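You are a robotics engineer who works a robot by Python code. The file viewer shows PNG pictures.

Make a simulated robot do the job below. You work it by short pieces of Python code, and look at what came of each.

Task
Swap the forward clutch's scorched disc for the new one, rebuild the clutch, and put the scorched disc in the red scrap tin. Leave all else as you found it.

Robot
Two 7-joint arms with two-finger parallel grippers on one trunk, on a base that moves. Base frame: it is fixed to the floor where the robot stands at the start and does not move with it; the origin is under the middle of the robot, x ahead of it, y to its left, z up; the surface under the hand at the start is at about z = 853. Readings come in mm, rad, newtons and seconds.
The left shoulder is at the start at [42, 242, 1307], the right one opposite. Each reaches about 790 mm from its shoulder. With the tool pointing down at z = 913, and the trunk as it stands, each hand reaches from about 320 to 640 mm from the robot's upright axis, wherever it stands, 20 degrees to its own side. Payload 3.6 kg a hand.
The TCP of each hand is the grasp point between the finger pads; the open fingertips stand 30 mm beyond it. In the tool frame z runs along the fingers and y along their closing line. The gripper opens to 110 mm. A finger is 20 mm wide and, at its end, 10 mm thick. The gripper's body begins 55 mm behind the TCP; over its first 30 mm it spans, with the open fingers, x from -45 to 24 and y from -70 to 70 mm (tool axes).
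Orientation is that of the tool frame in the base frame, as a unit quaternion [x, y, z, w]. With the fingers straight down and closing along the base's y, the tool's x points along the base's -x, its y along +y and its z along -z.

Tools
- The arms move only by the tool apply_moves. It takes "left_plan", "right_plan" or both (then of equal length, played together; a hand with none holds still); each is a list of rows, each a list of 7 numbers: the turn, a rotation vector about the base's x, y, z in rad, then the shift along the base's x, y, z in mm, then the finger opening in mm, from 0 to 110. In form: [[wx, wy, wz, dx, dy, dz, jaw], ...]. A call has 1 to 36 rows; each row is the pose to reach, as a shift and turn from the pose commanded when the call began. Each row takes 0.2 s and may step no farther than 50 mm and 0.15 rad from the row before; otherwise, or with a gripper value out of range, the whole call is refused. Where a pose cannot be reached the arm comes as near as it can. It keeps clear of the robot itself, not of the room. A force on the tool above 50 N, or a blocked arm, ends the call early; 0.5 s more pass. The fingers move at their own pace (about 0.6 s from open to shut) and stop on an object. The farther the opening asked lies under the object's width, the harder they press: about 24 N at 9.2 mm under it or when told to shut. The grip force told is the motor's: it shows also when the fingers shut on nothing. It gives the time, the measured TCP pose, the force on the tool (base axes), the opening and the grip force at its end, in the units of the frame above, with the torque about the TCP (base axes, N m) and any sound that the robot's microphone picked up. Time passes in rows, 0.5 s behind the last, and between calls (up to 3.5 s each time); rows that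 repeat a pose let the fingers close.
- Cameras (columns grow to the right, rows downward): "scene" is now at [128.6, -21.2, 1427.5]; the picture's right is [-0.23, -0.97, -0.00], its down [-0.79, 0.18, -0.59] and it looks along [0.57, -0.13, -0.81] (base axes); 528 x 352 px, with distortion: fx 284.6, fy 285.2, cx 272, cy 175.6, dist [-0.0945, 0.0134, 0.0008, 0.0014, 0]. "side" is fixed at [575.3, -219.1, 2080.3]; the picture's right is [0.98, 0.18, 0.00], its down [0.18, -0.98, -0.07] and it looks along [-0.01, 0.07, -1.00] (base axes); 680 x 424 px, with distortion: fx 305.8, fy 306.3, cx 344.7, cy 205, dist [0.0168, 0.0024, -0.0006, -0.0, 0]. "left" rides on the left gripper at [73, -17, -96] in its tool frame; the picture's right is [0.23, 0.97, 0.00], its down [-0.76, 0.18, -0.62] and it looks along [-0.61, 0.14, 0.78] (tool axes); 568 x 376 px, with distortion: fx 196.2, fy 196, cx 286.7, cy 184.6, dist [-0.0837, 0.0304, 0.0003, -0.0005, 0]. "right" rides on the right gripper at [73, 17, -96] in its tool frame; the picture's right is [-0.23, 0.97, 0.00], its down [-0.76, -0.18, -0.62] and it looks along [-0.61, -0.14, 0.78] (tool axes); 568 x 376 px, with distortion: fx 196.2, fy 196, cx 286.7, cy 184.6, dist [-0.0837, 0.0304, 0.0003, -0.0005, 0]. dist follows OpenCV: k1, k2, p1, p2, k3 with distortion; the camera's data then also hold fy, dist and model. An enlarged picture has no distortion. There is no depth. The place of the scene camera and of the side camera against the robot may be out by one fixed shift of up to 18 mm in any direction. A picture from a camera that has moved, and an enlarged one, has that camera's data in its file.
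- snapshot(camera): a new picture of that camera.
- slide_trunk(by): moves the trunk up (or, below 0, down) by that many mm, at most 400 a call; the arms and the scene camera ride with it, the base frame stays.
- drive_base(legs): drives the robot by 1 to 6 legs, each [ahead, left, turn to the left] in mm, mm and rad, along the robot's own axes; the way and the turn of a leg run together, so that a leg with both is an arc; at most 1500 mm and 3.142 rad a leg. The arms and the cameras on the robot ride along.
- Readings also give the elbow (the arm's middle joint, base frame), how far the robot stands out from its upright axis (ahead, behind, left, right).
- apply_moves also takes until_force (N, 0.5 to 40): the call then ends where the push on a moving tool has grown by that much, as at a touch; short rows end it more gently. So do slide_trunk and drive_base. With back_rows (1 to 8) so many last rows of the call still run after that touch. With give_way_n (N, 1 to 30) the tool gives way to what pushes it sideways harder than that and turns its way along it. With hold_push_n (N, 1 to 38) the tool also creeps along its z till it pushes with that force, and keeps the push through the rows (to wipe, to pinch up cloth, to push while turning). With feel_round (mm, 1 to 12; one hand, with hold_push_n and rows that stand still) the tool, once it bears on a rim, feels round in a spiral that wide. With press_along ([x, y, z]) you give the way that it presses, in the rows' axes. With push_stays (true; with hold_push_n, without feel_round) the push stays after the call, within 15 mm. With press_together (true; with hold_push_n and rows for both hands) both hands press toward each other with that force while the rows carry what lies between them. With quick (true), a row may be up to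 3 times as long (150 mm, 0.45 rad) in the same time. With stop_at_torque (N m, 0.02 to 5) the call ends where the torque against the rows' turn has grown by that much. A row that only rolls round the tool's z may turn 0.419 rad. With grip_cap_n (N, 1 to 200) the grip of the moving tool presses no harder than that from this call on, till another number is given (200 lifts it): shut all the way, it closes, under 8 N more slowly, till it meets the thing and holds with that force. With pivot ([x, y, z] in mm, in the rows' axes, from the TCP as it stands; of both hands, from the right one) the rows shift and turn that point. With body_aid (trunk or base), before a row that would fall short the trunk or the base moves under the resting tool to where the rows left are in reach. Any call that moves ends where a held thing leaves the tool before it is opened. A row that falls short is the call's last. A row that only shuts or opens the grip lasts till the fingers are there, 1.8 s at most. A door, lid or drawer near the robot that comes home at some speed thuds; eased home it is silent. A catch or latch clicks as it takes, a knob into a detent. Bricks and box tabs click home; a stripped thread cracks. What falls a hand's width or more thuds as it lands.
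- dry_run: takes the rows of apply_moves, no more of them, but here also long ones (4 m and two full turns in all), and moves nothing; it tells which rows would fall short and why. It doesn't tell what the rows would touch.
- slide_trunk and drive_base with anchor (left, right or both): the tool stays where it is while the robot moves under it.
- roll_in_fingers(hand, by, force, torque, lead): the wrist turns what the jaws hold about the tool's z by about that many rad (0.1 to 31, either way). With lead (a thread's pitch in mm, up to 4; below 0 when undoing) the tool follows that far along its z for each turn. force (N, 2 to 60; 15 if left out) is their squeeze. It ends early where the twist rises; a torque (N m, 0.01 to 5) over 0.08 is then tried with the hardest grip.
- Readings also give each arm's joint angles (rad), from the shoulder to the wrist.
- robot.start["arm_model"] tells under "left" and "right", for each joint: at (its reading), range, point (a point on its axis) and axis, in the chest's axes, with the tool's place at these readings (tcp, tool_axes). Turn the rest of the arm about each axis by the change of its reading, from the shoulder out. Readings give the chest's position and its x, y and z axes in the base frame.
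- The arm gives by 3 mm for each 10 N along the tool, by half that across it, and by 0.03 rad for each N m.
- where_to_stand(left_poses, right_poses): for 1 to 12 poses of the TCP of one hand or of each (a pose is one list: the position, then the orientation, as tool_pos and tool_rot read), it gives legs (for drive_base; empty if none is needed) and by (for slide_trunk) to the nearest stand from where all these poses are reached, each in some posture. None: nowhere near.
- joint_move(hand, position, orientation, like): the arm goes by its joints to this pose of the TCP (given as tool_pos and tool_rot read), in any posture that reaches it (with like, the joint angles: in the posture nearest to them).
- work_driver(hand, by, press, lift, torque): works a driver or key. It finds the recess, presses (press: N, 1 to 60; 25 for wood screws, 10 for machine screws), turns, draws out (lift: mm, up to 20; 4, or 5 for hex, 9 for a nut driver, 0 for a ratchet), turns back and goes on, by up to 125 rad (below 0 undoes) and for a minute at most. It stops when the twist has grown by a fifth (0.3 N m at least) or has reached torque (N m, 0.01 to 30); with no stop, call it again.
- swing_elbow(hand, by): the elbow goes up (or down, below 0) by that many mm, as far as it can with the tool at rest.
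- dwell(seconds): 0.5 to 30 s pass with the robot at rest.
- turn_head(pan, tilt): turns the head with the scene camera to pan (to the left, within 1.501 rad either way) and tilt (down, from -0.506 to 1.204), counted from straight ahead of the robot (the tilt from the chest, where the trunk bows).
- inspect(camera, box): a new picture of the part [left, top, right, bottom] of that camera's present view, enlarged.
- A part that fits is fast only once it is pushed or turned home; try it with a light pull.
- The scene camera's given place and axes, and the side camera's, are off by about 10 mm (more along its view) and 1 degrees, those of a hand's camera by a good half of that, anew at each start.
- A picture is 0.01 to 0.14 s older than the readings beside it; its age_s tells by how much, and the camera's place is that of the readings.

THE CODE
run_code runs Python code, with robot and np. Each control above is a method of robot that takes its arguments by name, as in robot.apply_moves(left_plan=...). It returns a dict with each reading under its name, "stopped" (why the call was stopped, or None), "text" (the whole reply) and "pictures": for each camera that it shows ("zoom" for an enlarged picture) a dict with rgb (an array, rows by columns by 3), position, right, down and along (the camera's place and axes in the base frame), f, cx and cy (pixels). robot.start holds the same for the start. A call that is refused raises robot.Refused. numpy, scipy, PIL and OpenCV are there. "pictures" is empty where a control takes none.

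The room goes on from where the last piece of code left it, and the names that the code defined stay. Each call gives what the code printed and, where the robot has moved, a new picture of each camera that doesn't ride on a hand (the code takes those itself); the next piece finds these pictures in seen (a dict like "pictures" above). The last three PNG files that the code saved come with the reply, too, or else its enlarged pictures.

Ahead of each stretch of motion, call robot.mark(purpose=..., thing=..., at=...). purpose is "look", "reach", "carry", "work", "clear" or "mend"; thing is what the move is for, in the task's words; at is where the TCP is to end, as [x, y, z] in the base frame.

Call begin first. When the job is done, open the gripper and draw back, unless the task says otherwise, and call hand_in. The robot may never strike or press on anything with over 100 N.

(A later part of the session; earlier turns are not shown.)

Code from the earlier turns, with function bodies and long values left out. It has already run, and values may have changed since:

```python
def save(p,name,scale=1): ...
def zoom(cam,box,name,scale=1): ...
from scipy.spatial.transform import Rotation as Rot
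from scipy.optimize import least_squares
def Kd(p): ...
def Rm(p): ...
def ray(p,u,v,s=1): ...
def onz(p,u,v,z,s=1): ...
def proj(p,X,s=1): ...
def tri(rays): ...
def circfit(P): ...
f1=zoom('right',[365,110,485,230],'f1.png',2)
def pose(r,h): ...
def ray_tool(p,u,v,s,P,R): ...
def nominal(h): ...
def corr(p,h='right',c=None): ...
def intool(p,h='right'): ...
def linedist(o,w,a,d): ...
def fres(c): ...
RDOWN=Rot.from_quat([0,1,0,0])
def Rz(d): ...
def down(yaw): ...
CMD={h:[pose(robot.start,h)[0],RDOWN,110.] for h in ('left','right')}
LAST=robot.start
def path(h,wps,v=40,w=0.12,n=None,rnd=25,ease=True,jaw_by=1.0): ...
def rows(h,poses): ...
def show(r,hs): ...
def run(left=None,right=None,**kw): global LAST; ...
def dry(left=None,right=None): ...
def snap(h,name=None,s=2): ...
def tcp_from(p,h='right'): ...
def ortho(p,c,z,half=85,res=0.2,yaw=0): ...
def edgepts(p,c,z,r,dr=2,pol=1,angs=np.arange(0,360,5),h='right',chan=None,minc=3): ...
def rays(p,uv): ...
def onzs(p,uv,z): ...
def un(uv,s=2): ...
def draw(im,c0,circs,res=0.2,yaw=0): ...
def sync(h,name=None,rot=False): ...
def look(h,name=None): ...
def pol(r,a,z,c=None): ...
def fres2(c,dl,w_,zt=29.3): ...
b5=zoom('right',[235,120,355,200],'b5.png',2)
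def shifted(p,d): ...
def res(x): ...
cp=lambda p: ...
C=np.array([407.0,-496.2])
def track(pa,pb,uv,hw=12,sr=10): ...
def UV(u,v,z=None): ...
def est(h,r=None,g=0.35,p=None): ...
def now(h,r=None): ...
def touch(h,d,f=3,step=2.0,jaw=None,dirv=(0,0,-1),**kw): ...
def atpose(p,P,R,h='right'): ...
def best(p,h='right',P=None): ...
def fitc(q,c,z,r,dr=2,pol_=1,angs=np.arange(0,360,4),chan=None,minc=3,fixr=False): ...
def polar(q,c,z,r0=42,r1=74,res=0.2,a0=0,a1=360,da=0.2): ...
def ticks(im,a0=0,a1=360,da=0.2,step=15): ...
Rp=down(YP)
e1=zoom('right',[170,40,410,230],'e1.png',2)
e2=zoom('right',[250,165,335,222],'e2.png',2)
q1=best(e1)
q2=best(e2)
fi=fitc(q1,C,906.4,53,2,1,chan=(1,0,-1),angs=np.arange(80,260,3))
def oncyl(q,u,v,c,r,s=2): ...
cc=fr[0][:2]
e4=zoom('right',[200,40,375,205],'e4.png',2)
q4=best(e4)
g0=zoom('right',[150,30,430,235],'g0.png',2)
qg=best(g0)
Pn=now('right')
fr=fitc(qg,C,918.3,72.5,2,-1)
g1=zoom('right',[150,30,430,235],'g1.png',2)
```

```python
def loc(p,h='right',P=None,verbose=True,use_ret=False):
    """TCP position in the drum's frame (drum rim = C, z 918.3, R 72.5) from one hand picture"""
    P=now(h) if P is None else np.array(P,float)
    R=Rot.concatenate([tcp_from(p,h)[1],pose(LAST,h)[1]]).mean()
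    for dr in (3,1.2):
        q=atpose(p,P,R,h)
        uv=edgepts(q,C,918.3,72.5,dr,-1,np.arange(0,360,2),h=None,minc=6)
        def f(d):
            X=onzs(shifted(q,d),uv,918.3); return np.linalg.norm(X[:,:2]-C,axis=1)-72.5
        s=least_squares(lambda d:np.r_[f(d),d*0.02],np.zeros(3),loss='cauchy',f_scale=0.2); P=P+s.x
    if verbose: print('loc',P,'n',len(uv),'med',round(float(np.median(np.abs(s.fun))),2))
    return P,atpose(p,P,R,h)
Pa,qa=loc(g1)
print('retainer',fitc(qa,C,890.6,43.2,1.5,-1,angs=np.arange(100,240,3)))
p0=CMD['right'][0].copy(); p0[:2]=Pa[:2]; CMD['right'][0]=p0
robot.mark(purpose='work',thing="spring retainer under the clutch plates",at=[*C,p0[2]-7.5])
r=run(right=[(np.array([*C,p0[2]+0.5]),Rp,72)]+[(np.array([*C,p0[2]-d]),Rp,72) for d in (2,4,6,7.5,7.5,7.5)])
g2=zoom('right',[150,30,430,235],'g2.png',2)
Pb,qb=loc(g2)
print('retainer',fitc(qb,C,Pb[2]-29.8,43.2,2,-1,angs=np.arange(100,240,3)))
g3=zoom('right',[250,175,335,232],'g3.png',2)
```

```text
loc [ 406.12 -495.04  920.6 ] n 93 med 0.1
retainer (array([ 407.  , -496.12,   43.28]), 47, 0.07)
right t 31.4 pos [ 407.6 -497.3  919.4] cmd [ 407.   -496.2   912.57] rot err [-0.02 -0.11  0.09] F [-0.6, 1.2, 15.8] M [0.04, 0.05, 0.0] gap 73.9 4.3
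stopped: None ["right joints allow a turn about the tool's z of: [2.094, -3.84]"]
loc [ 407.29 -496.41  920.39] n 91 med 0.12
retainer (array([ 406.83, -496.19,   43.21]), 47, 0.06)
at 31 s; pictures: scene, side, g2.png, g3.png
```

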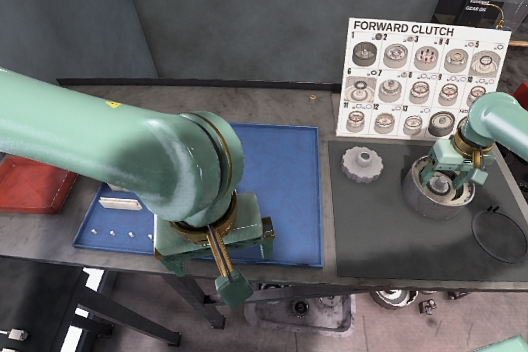

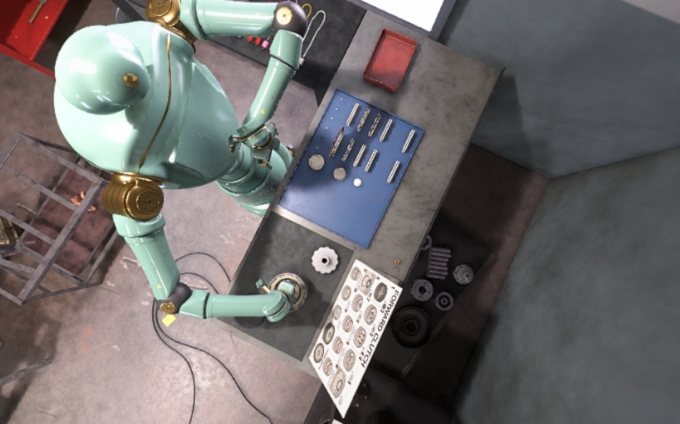

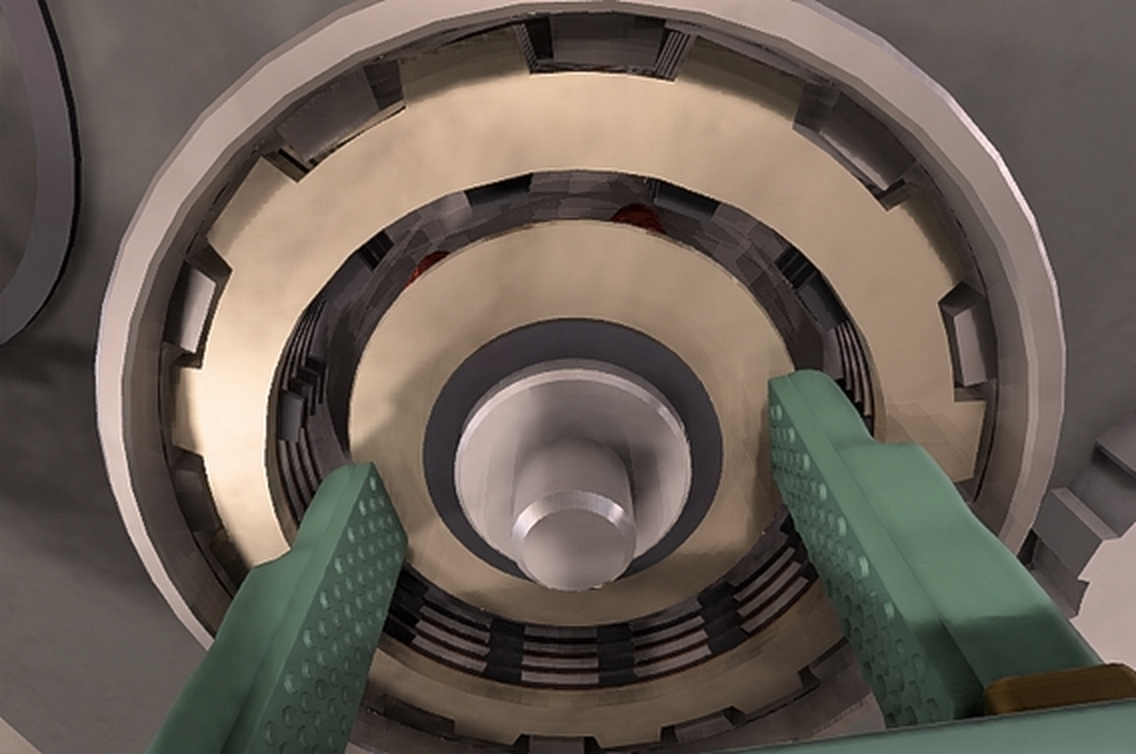

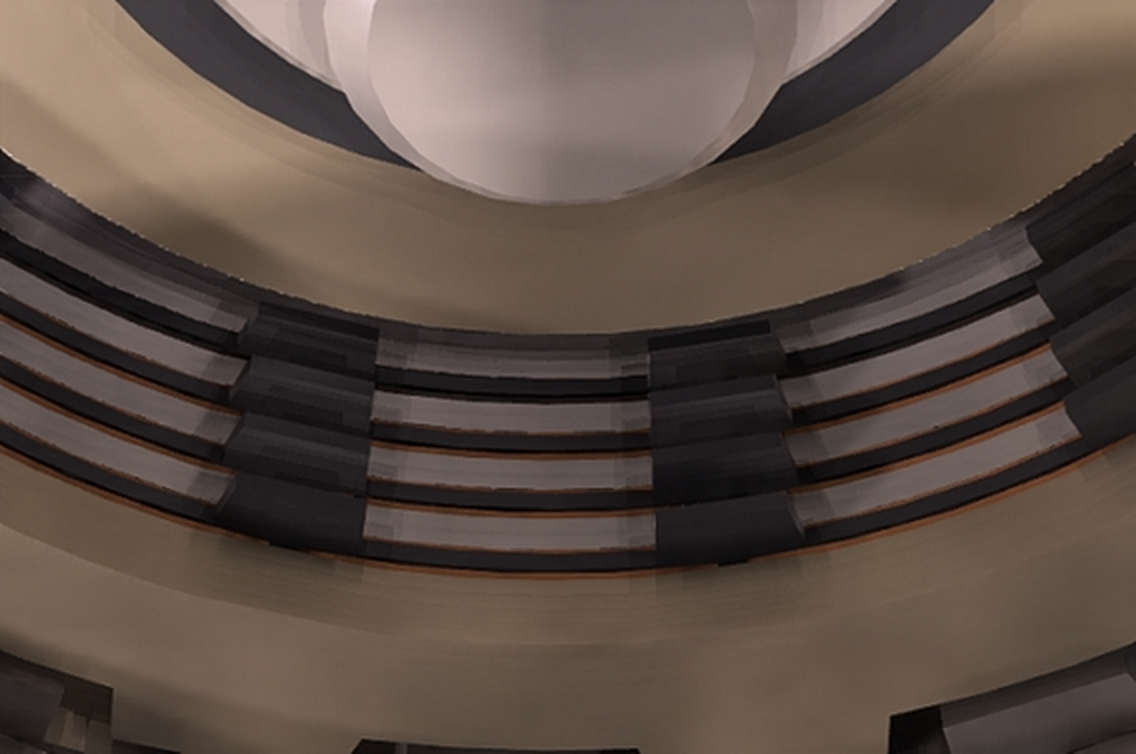

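```python
z0=CMD['right'][0][2]
robot.mark(purpose='work',thing="spring retainer under the clutch plates",at=[*C,914])
r=run(right=[(np.array([*C,z0-d]),Rp,72) for d in (3,6,8.5,9.5,9.5,9.5)])
g2=zoom('right',[150,30,430,235],'g2.png',2)
Pb,qb=loc(g2)
print('retainer',fitc(qb,C,Pb[2]-29.8,43.2,2,-1,angs=np.arange(100,240,3)))
g3=zoom('right',[250,175,335,232],'g3.png',2)
```

```text
right t 32.7 pos [ 407.6 -497.3  919.1] cmd [ 407.   -496.2   903.07] rot err [-0.14 -0.21 -0.03] F [-3.9, 0.9, 35.0] M [0.11, 0.16, 0.01] gap 73.5 3.9
stopped: None ["right joints allow a turn about the tool's z of: [2.094, -3.84]"]
loc [ 407.34 -496.39  920.06] n 89 med 0.11
retainer (array([ 407.07, -496.27,   43.33]), 47, 0.06)
at 33 s; pictures: scene, side, g2.png, g3.png
```

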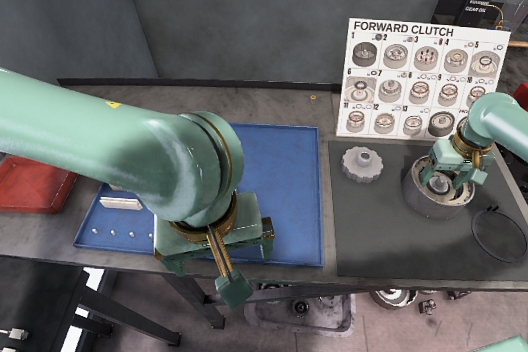

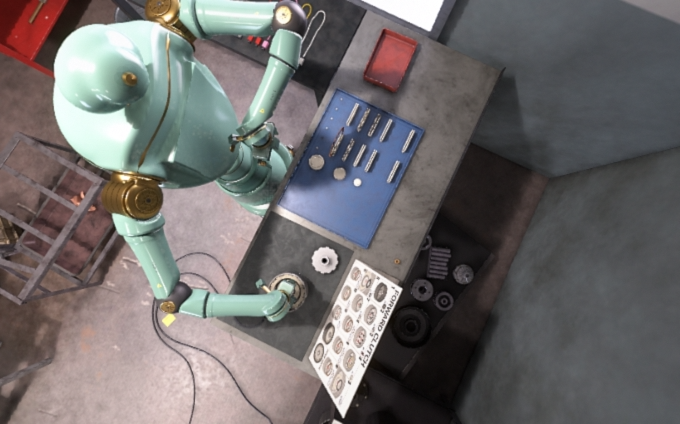

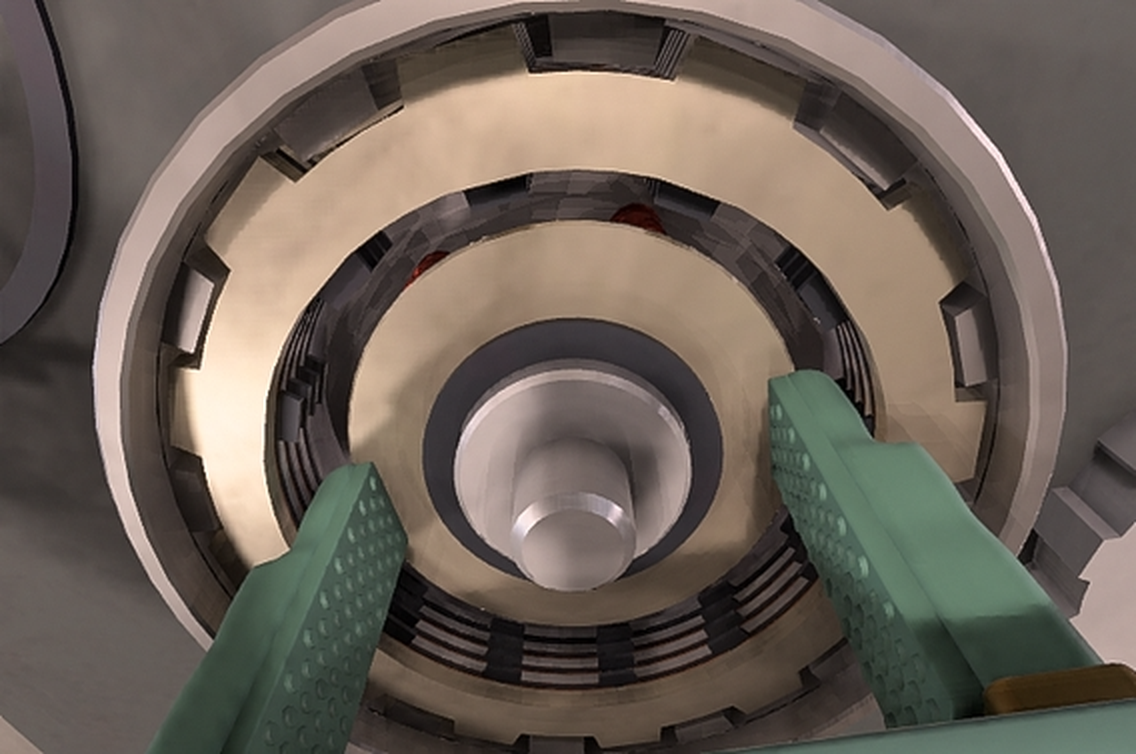

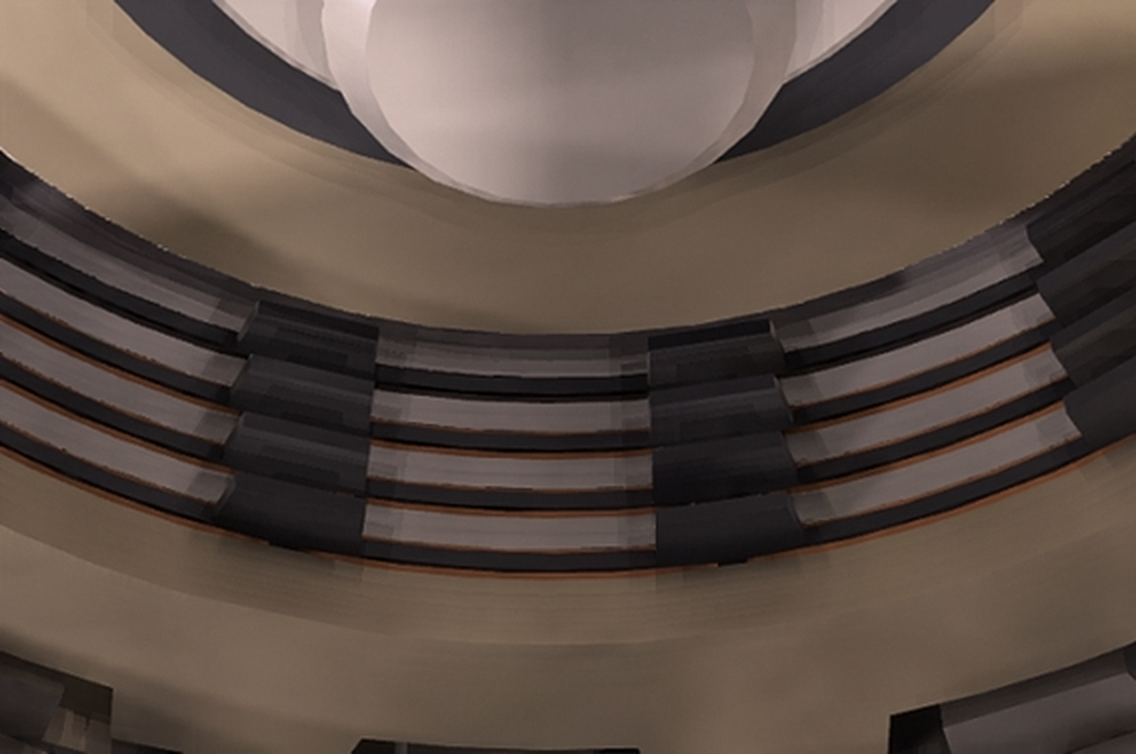

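```python
cc=C
print('layers',[round(oncyl(atpose(g3,Pb,tcp_from(g3)[1]),520,v,cc,53)[2],2) for v in (641,578,551,518,491,461,436,401,378,350)])
robot.mark(purpose='reach',thing="upper clutch plates",at=[*C,920.3])
g=np.array([*C,919.4])
r=run(right=[(np.array([*C,911]),Rp,73),(g,Rp,73),(g,Rp,77),(g,Rp,82),(g,Rp,95),(g,Rp,95)])
k0=zoom('right',[150,30,430,235],'k0.png',2); Pk,qk=loc(k0); GRIP1=Pk
robot.mark(purpose='carry',thing="upper clutch plates",at=[*C,935])
r=run(right=[(g+[0,0,d],Rp,95) for d in (3,6,10,14,16,16,16)])
k1=zoom('right',[150,30,430,235],'k1.png',2); loc(k1)
k2=zoom('right',[250,160,335,225],'k2.png',2)
```

```text
layers [np.float64(907.2), np.float64(902.29), np.float64(900.1), np.float64(897.37), np.float64(895.08), np.float64(892.48), np.float64(890.26), np.float64(887.07), np.float64(884.92), np.float64(882.25)]
right t 43.6 pos [ 407.5 -497.6  919.6] cmd [ 407.  -496.2  919.4] rot err [0.03 0.23 0.09] F [-0.4, 1.3, -1.4] M [0.0, -0.01, 0.0] gap 77.6 0.1
stopped: None ["right joints allow a turn about the tool's z of: [2.094, -3.84]"]
loc [ 407.31 -496.69  920.56] n 87 med 0.13
right t 45.8 pos [ 406.3 -497.1  935.8] cmd [ 407.  -496.2  935.4] rot err [0.03 0.23 0.09] F [-0.2, 0.2, -4.8] M [-0.04, -0.01, 0.01] gap 77.6 0.1
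stopped: None ["right joints allow a turn about the tool's z of: [1.92, -3.84]"]
loc [ 406.8  -497.    934.75] n 123 med 0.16
at 47 s; pictures: scene, side, k0.png, k1.png, k2.png
```

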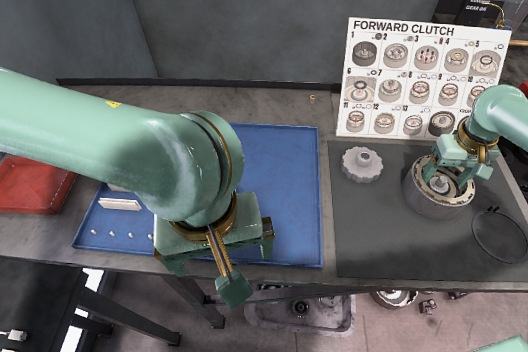

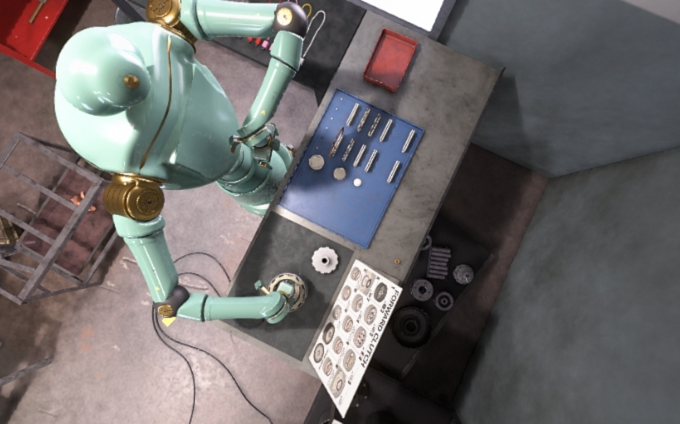

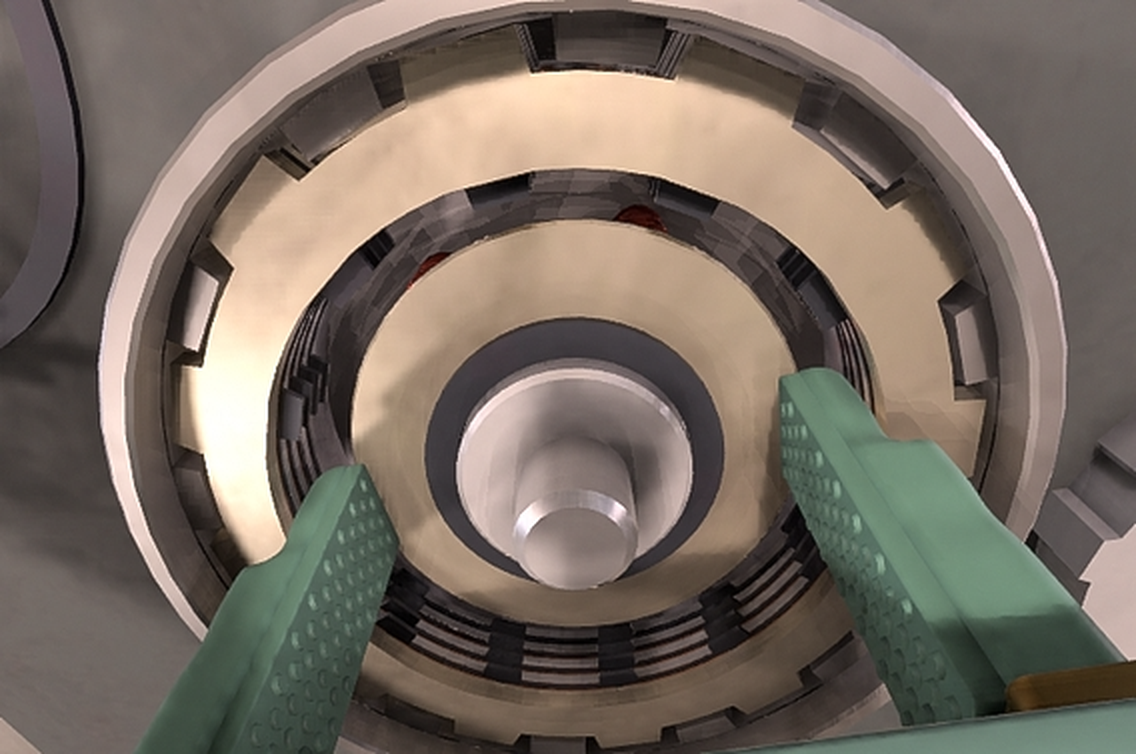

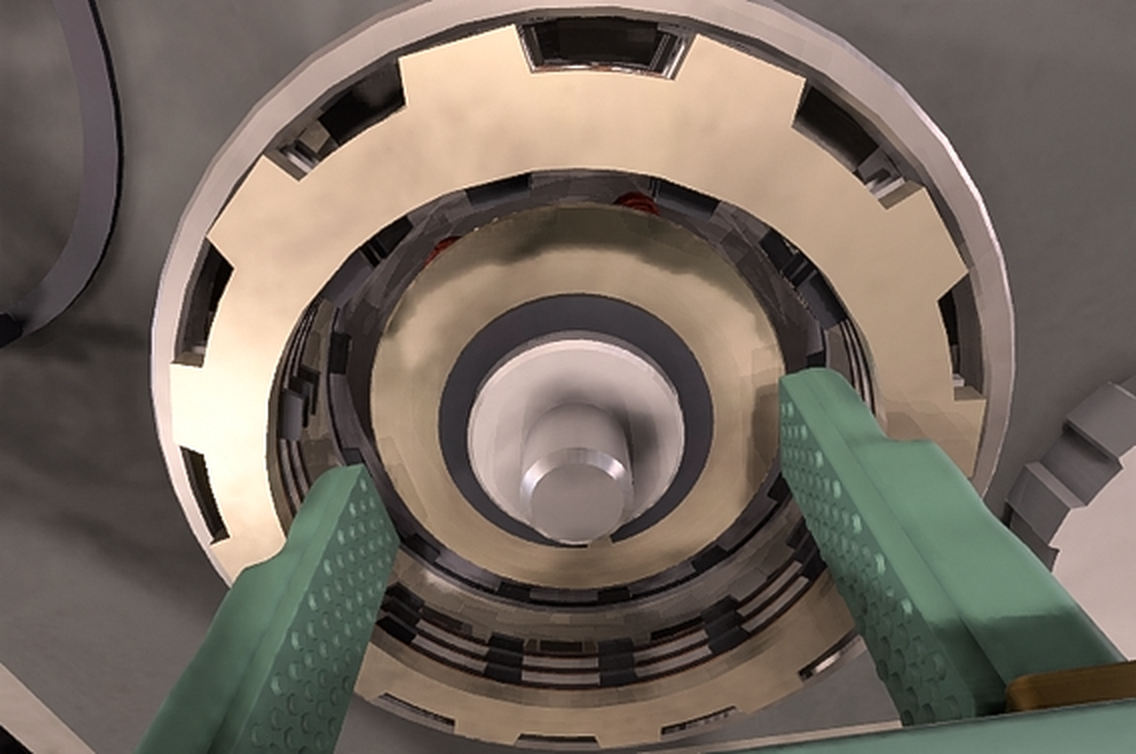

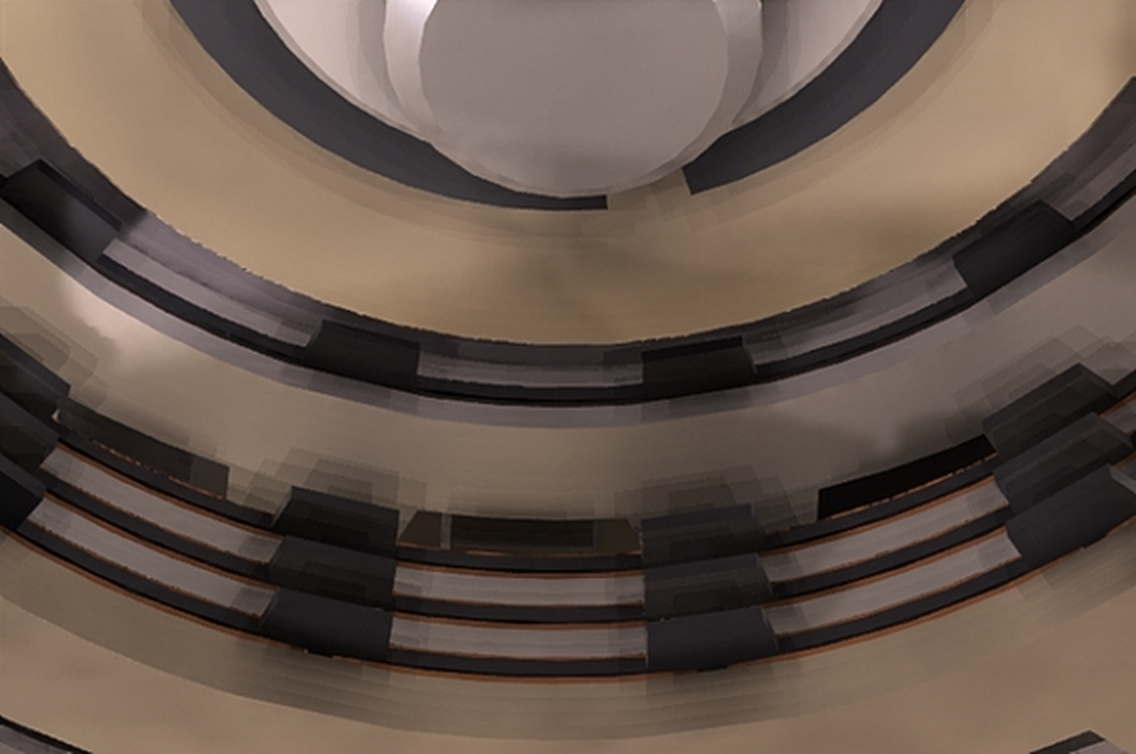

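```python
def spath(h,wps,n,rnd=22):
    """as path(), with a smooth start and stop over n rows"""
    fine=path(h,wps,v=1.0,w=0.003,rnd=rnd,ease=False); fine=[tuple(CMD[h])]+fine
    s=np.linspace(0,1,n+1)[1:]; s=0.75*(1-np.cos(np.pi*s))/2+0.25*s
    return [fine[int(round(x*(len(fine)-1)))] for x in s]
SP=UV(-95,160)
robot.mark(purpose='carry',thing="upper clutch plates",at=[*SP,880.5])
pl=spath('right',[([*C,975],None,None),([*SP,972],None,None),([*SP,887],None,None)],17,rnd=18)
print(np.array([p for p,_,_ in pl]))
dry(right=pl)
r=run(right=pl)
m0=zoom('right',[150,30,430,235],'m0.png',2)
r=touch('right',12,f=5,step=2)
m1=zoom('scene',[410,152,465,200],'m1.png',2)
m2=zoom('scene',[335,195,425,275],'m2.png',2)
```

```text
[[ 407.   -496.2   942.39]
 [ 407.   -496.2   952.38]
 [ 406.57 -494.63  964.72]
 [ 404.18 -485.8   973.4 ]
 [ 399.31 -467.9   974.53]
 [ 393.29 -445.72  974.16]
 [ 386.74 -421.63  973.75]
 [ 380.19 -397.53  973.35]
 [ 373.12 -371.5   972.92]
 [ 366.57 -347.4   972.51]
 [ 360.6  -325.42  969.95]
 [ 358.27 -316.84  955.72]
 [ 358.21 -316.63  935.95]
 [ 358.21 -316.63  917.97]
 [ 358.21 -316.63  903.98]
 [ 358.21 -316.63  893.99]
 [ 358.21 -316.63  887.  ]]
every row is in reach
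right t 50.7 pos [ 355.6 -316.6  887. ] cmd [ 358.21 -316.63  887.  ] rot err [0.03 0.23 0.09] F [0.1, 0.1, -5.0] M [0.03, 0.01, 0.0] gap 77.6 0.1
stopped: None ["right joints allow a turn about the tool's z of: [1.396, -4.538]"]
right t 52.7 pos [ 358.5 -315.7  883.5] cmd [ 358.5 -315.7  883.5] rot err [0. 0. 0.] F [2.5, -0.3, 1.0] M [-0.06, 0.01, 0.01] gap 77.6 0.0
stopped: stopped in row 5 (right hand): the force on the tool changed by as much as was asked; the commanded pose now lies on the row's line, as far along as the tool got ["right joints allow a turn about the tool's z of: [1.396, -4.538]", "stopped in row 5 (right hand): the force on the tool changed by as much as was asked; the commanded pose now lies on the row's line, as far along as the tool got"]
touch at [ 359.23 -316.47  883.49]
at 53 s; pictures: scene, side, m0.png, m1.png, m2.png
```

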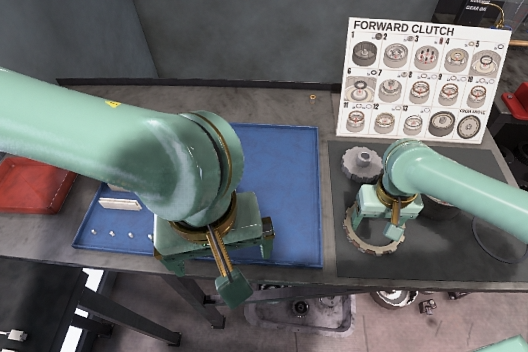

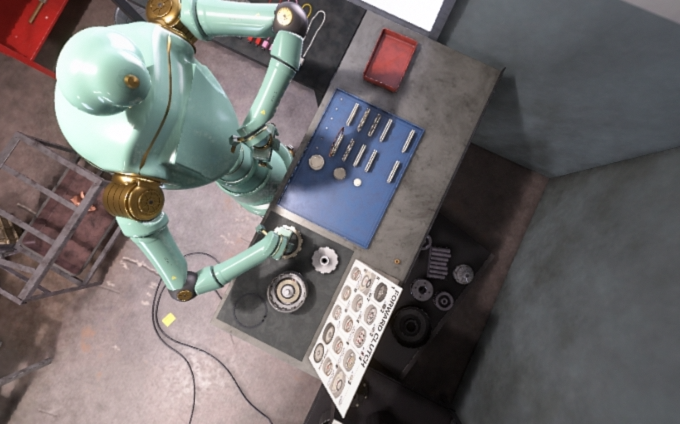

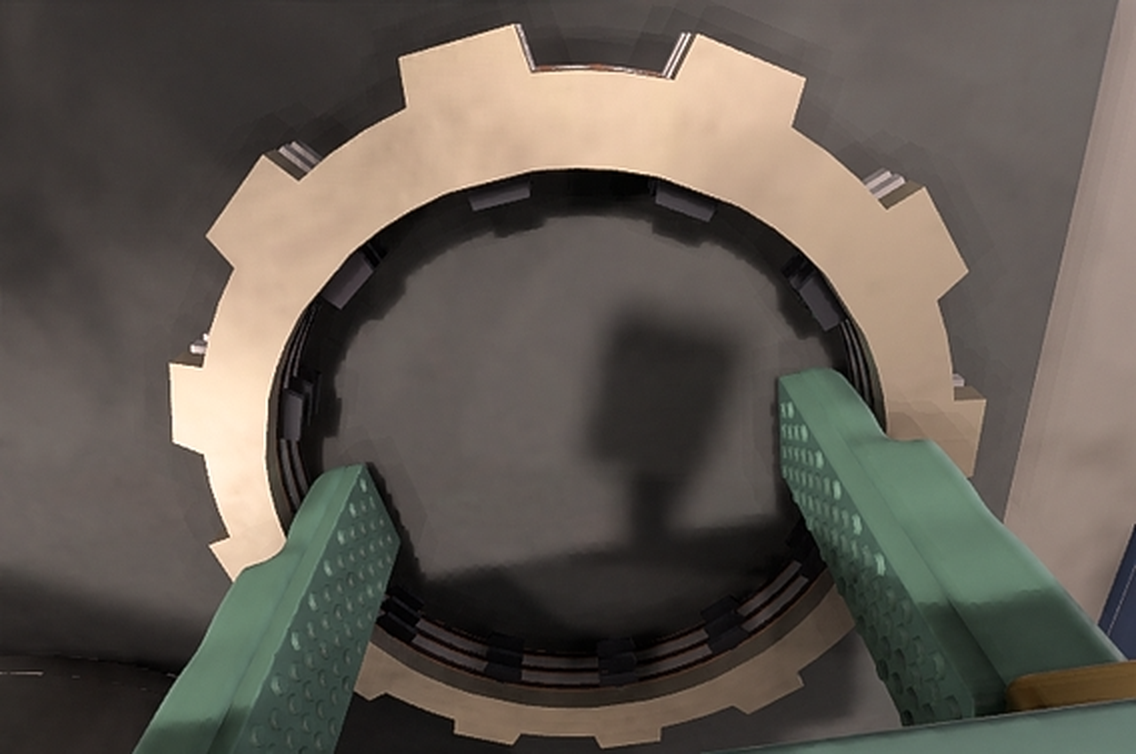

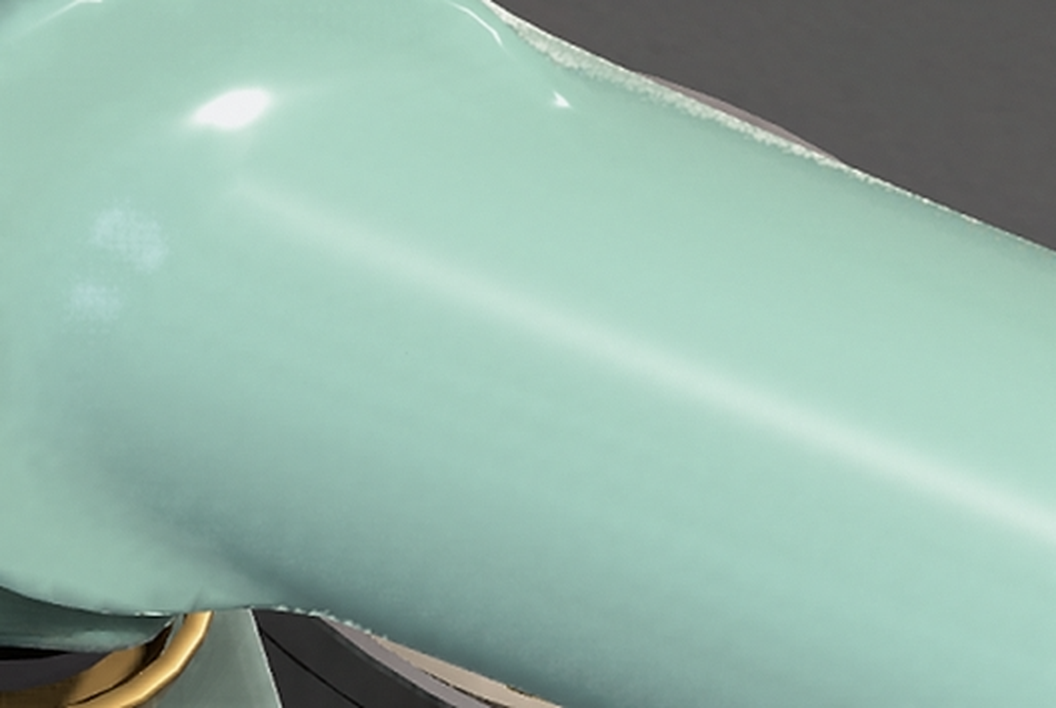

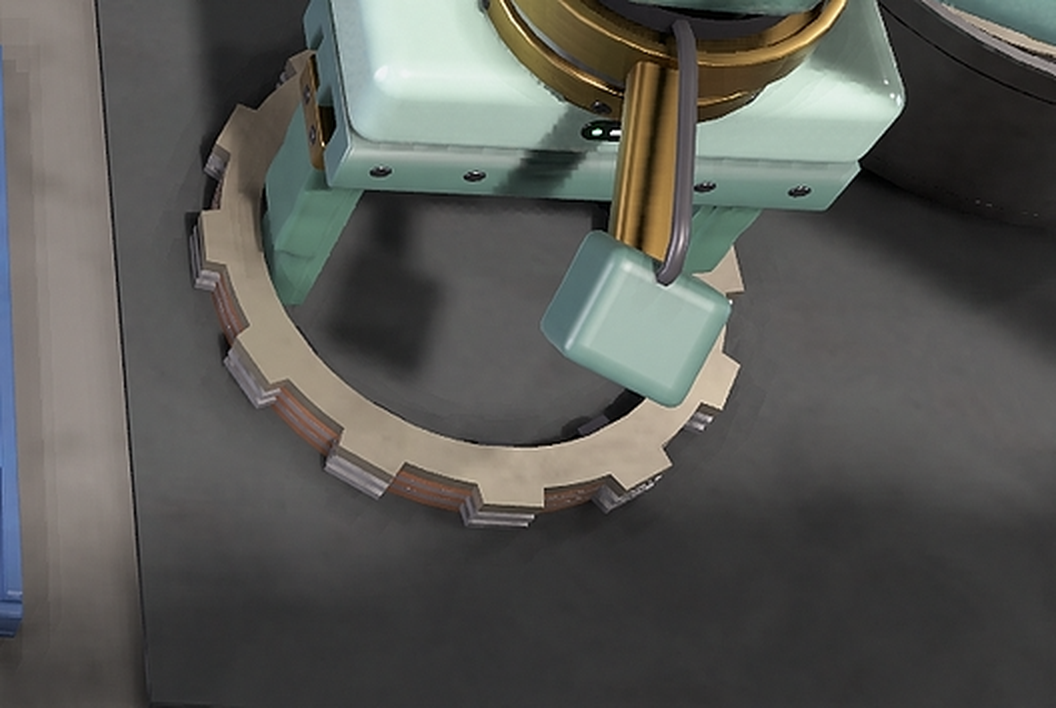

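```python
m3=zoom('right',[150,30,430,235],'m3.png',2)
STACK_SET=now('right'); print(STACK_SET)
m4=zoom('side',[266,268,310,314],'m4.png',2)
m5=zoom('right',[250,175,335,232],'m5.png',2)
```

```text
[ 359.23 -316.43  883.48]
at 56 s; pictures: m3.png, m4.png, m5.png
```

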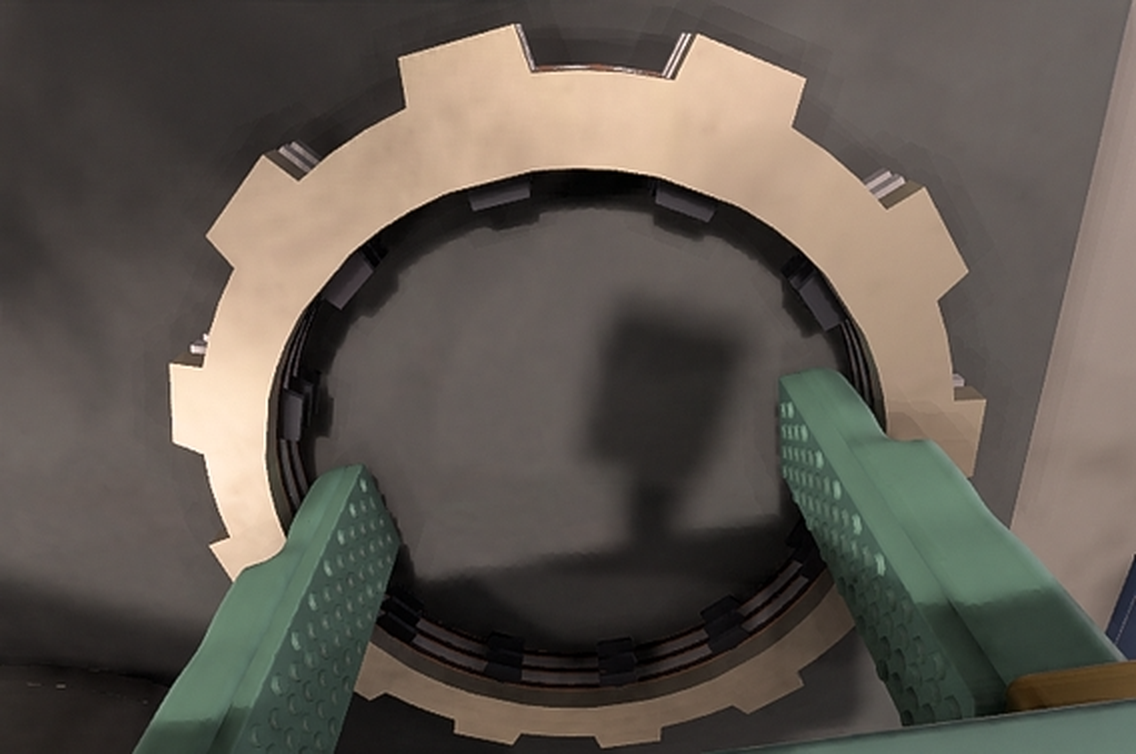

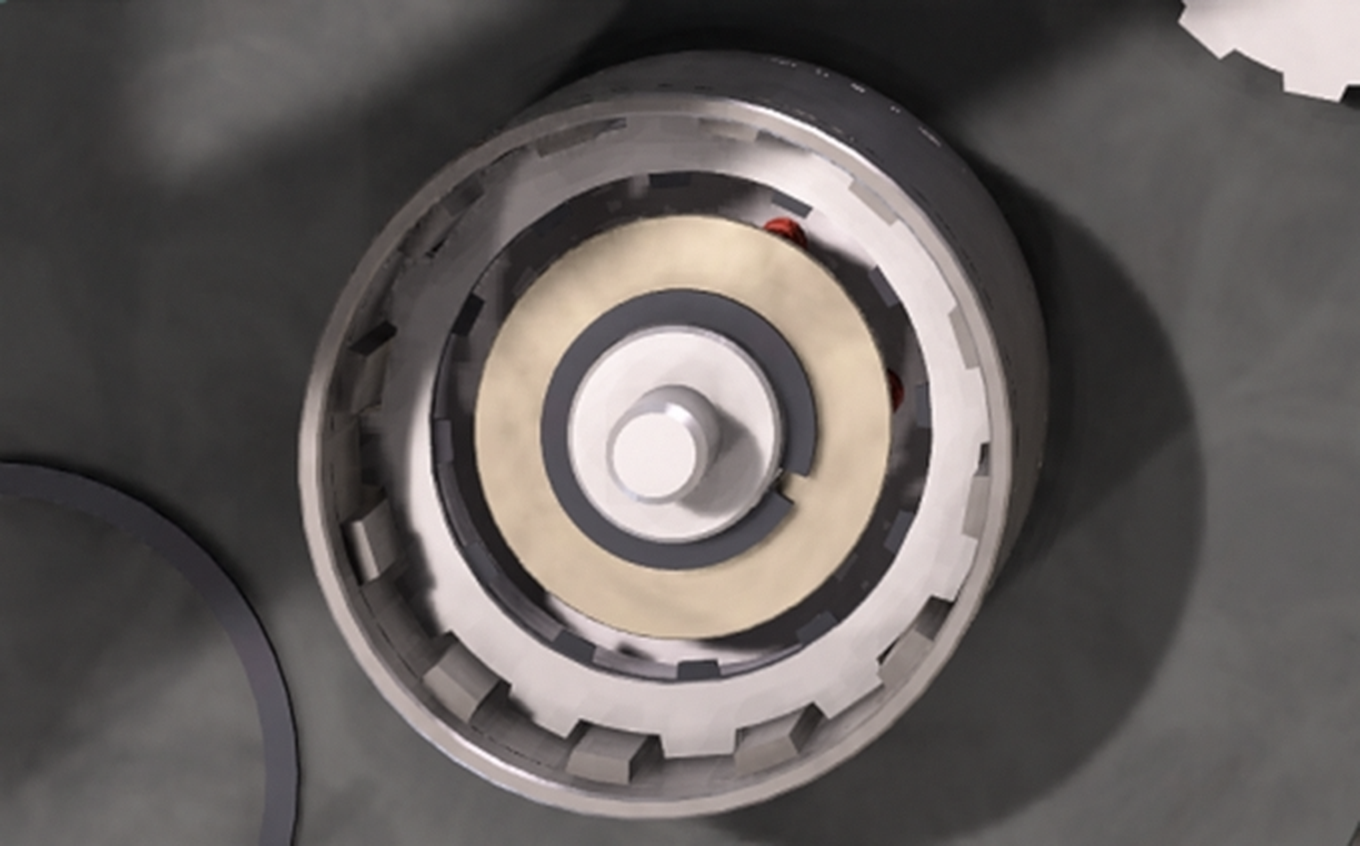

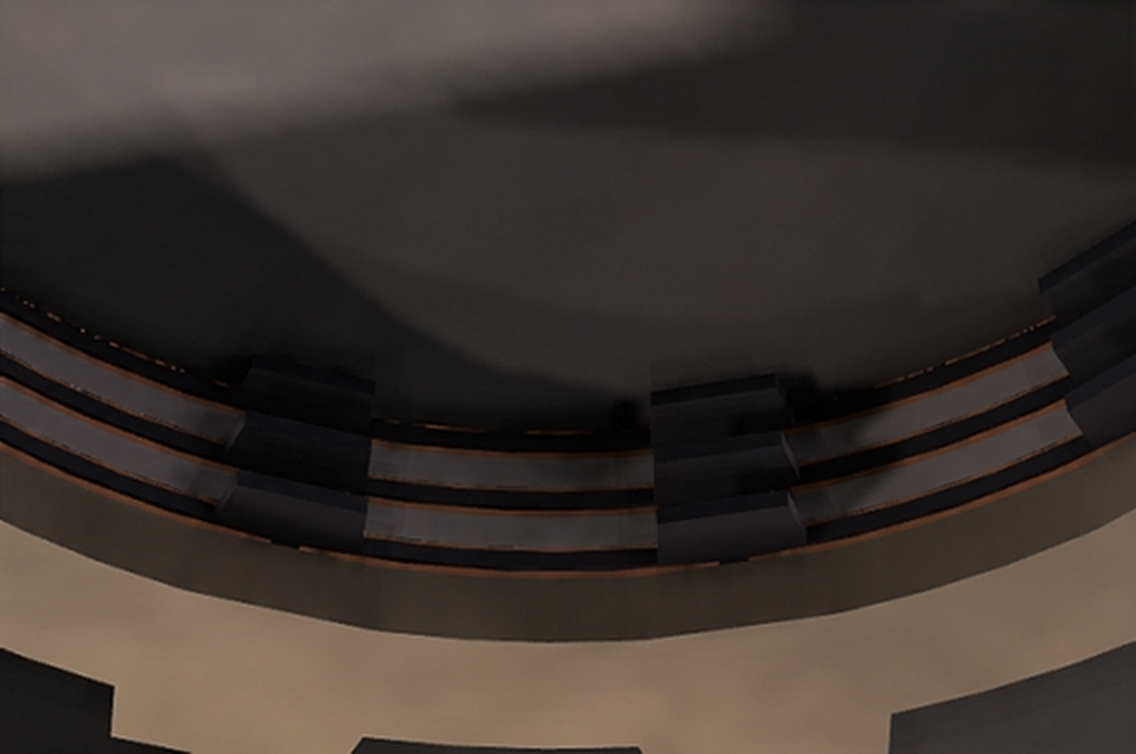

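```python
ZM=853.0
def tilt(yaw,a): return Rz(yaw)*Rot.from_euler('y',-a,degrees=True)*RDOWN
def tcp_for(X,R,off): return np.array(X,float)-R.apply(off)
APEX=np.array([10,0,30.])
def dirs(yaw): a=np.radians(yaw); return np.array([np.cos(a),np.sin(a),0]),np.array([-np.sin(a),np.cos(a),0])
p0=CMD['right'][0].copy()
robot.mark(purpose='clear',thing="upper clutch plates",at=[p0[0],p0[1],915])
r=run(right=[(p0,Rp,72),(p0+[0,0,3],Rp,68),(p0+[0,0,14],Rp,68),(p0+[0,0,32],Rp,68)])
YW=-0.6; RW=tilt(YW,20); uW,vW=dirs(YW)
def wedge(z,du=-1.5,R=None,yaw=None):
    R=RW if R is None else R; u_=dirs(YW if yaw is None else yaw)[0]
    return tcp_for(np.array([*C,z])+du*u_,R,APEX)
robot.mark(purpose='reach',thing="steel plate over the scorched disc",at=list(wedge(890)))
pl=spath('right',[([p0[0]+5,p0[1]-10,972],tilt(-12,5),78),(wedge(942),RW,90),(wedge(895),RW,90)],12,rnd=16)
dry(right=pl)
r=run(right=pl)
est('right')
n0=zoom('right',[150,60,430,260],'n0.png',2)
Pq,qq=loc(n0); print('apex',Pq+RW.apply(APEX))
n1=zoom('scene',[405,150,475,215],'n1.png',2)
n2=zoom('scene',[335,195,425,275],'n2.png',2)
```

```text
right t 58.0 pos [ 356.1 -315.3  914.6] cmd [ 359.23 -316.47  915.49] rot err [0.13 0.1  0.09] F [0.4, 0.4, -0.8] M [0.01, -0.01, 0.0] gap 68.8 0.0
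stopped: None ["right joints allow a turn about the tool's z of: [1.396, -4.538]"]
every row is in reach
right t 61.0 pos [ 403.5 -496.4  925. ] cmd [ 404.64 -496.18  926.61] rot err [0.19 0.08 0.17] F [0.2, 0.8, -0.1] M [0.01, -0.01, -0.02] gap 89.8 0.0
stopped: None ["right joints allow a turn about the tool's z of: [2.443, -3.665]"]
est right [ 402.97 -496.55  925.39] err [-1.66 -0.37 -1.22] -> cmd [ 404.05 -496.31  926.18]
loc [ 404.22 -496.44  925.74] n 118 med 0.15
apex [ 405.09 -496.45  894.13]
at 61 s; pictures: scene, side, n0.png, n1.png, n2.png
```

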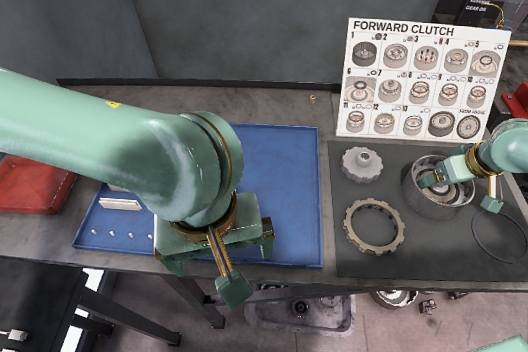

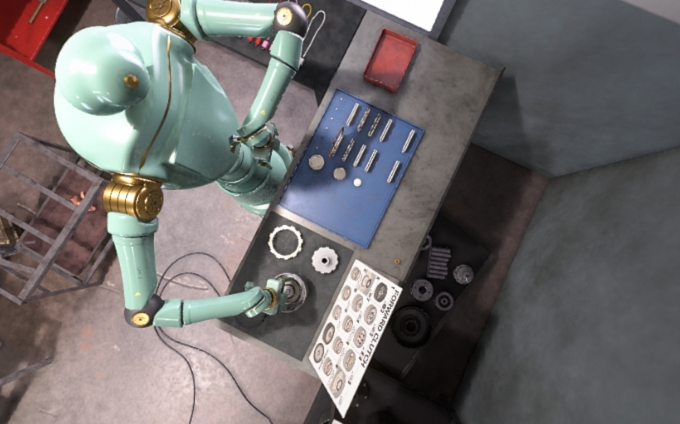

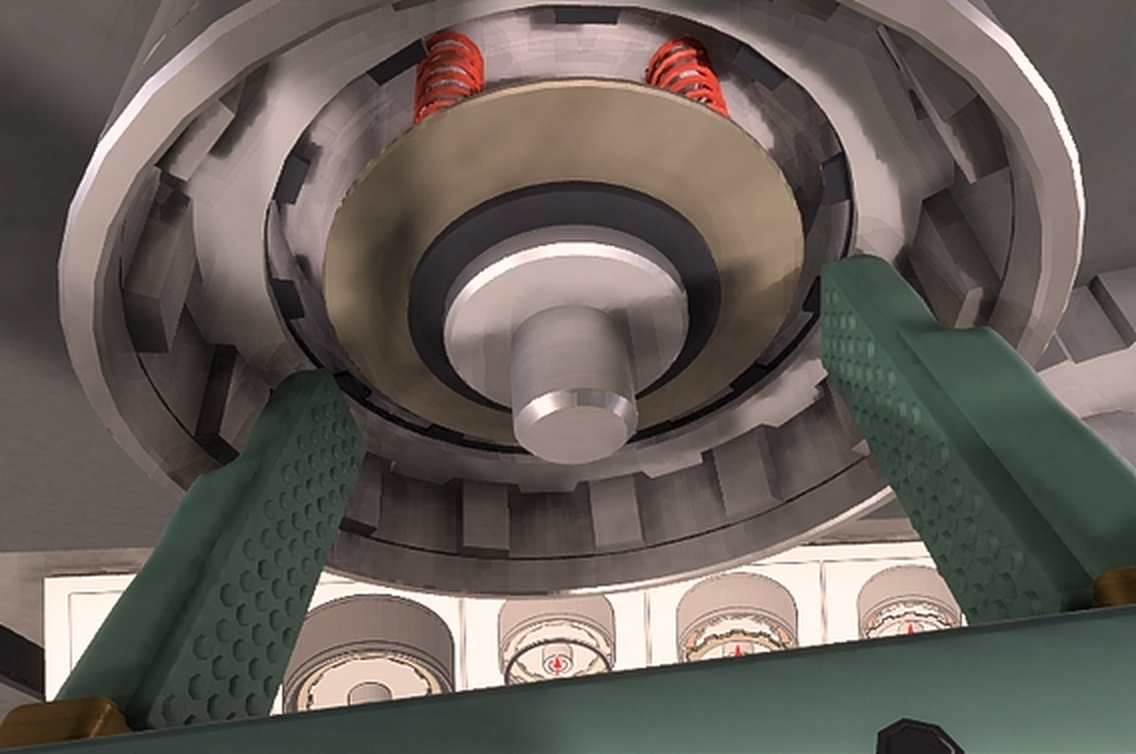

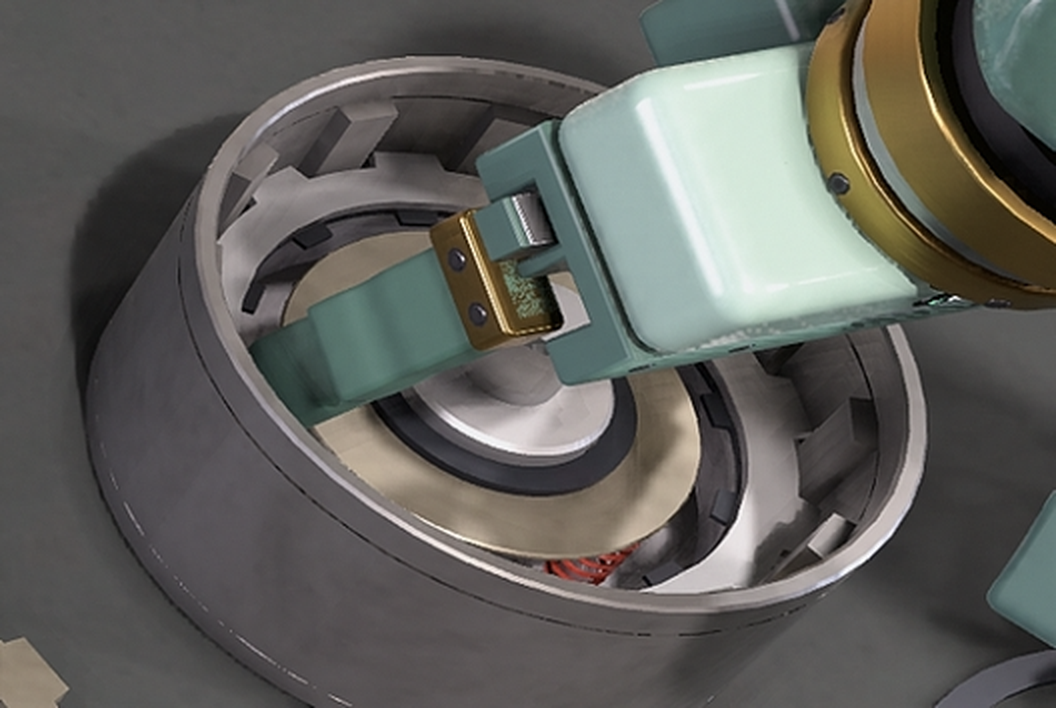

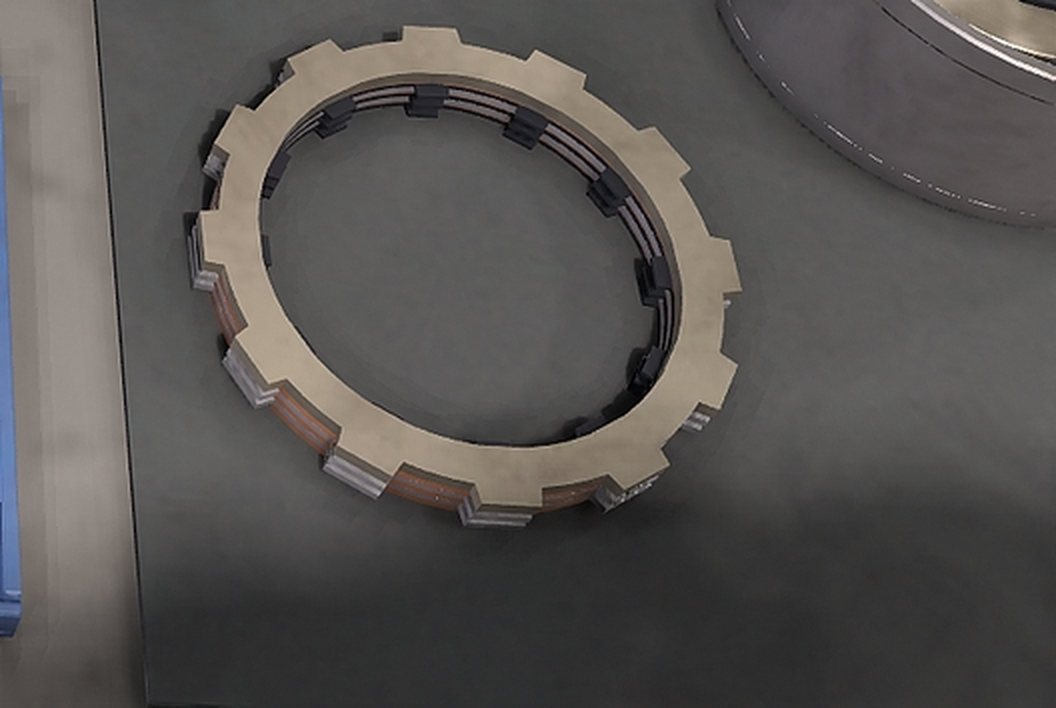

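```python
CMD['right'][0]=Pq.copy()
robot.mark(purpose='reach',thing="steel plate over the scorched disc",at=list(wedge(888)))
r=run(right=[(wedge(z),RW,90) for z in (892.5,891,889.5,888,886.5,885)],until_force=3)
n0=zoom('right',[150,60,430,260],'n0.png',2)
Pq,qq=loc(n0); print('apex',Pq+RW.apply(APEX))
n3=zoom('right',[335,115,395,165],'n3.png',2)
n4=zoom('right',[205,145,265,195],'n4.png',2)
```

```text
right t 62.6 pos [ 402.8 -495.3  922.4] cmd [ 402.8 -495.3  922.4] rot err [0. 0. 0.] F [-0.1, 0.8, 1.0] M [-0.04, 0.0, 0.01] gap 89.4 0.0
stopped: stopped in row 6 (right hand): the force on the tool changed by as much as was asked; the commanded pose now lies on the row's line, as far along as the tool got ["right joints allow a turn about the tool's z of: [2.443, -3.665]", "stopped in row 6 (right hand): the force on the tool changed by as much as was asked; the commanded pose now lies on the row's line, as far along as the tool got"]
loc [ 404.23 -496.06  921.61] n 119 med 0.2
apex [ 405.1  -496.07  890.  ]
at 63 s; pictures: scene, side, n0.png, n3.png, n4.png
```

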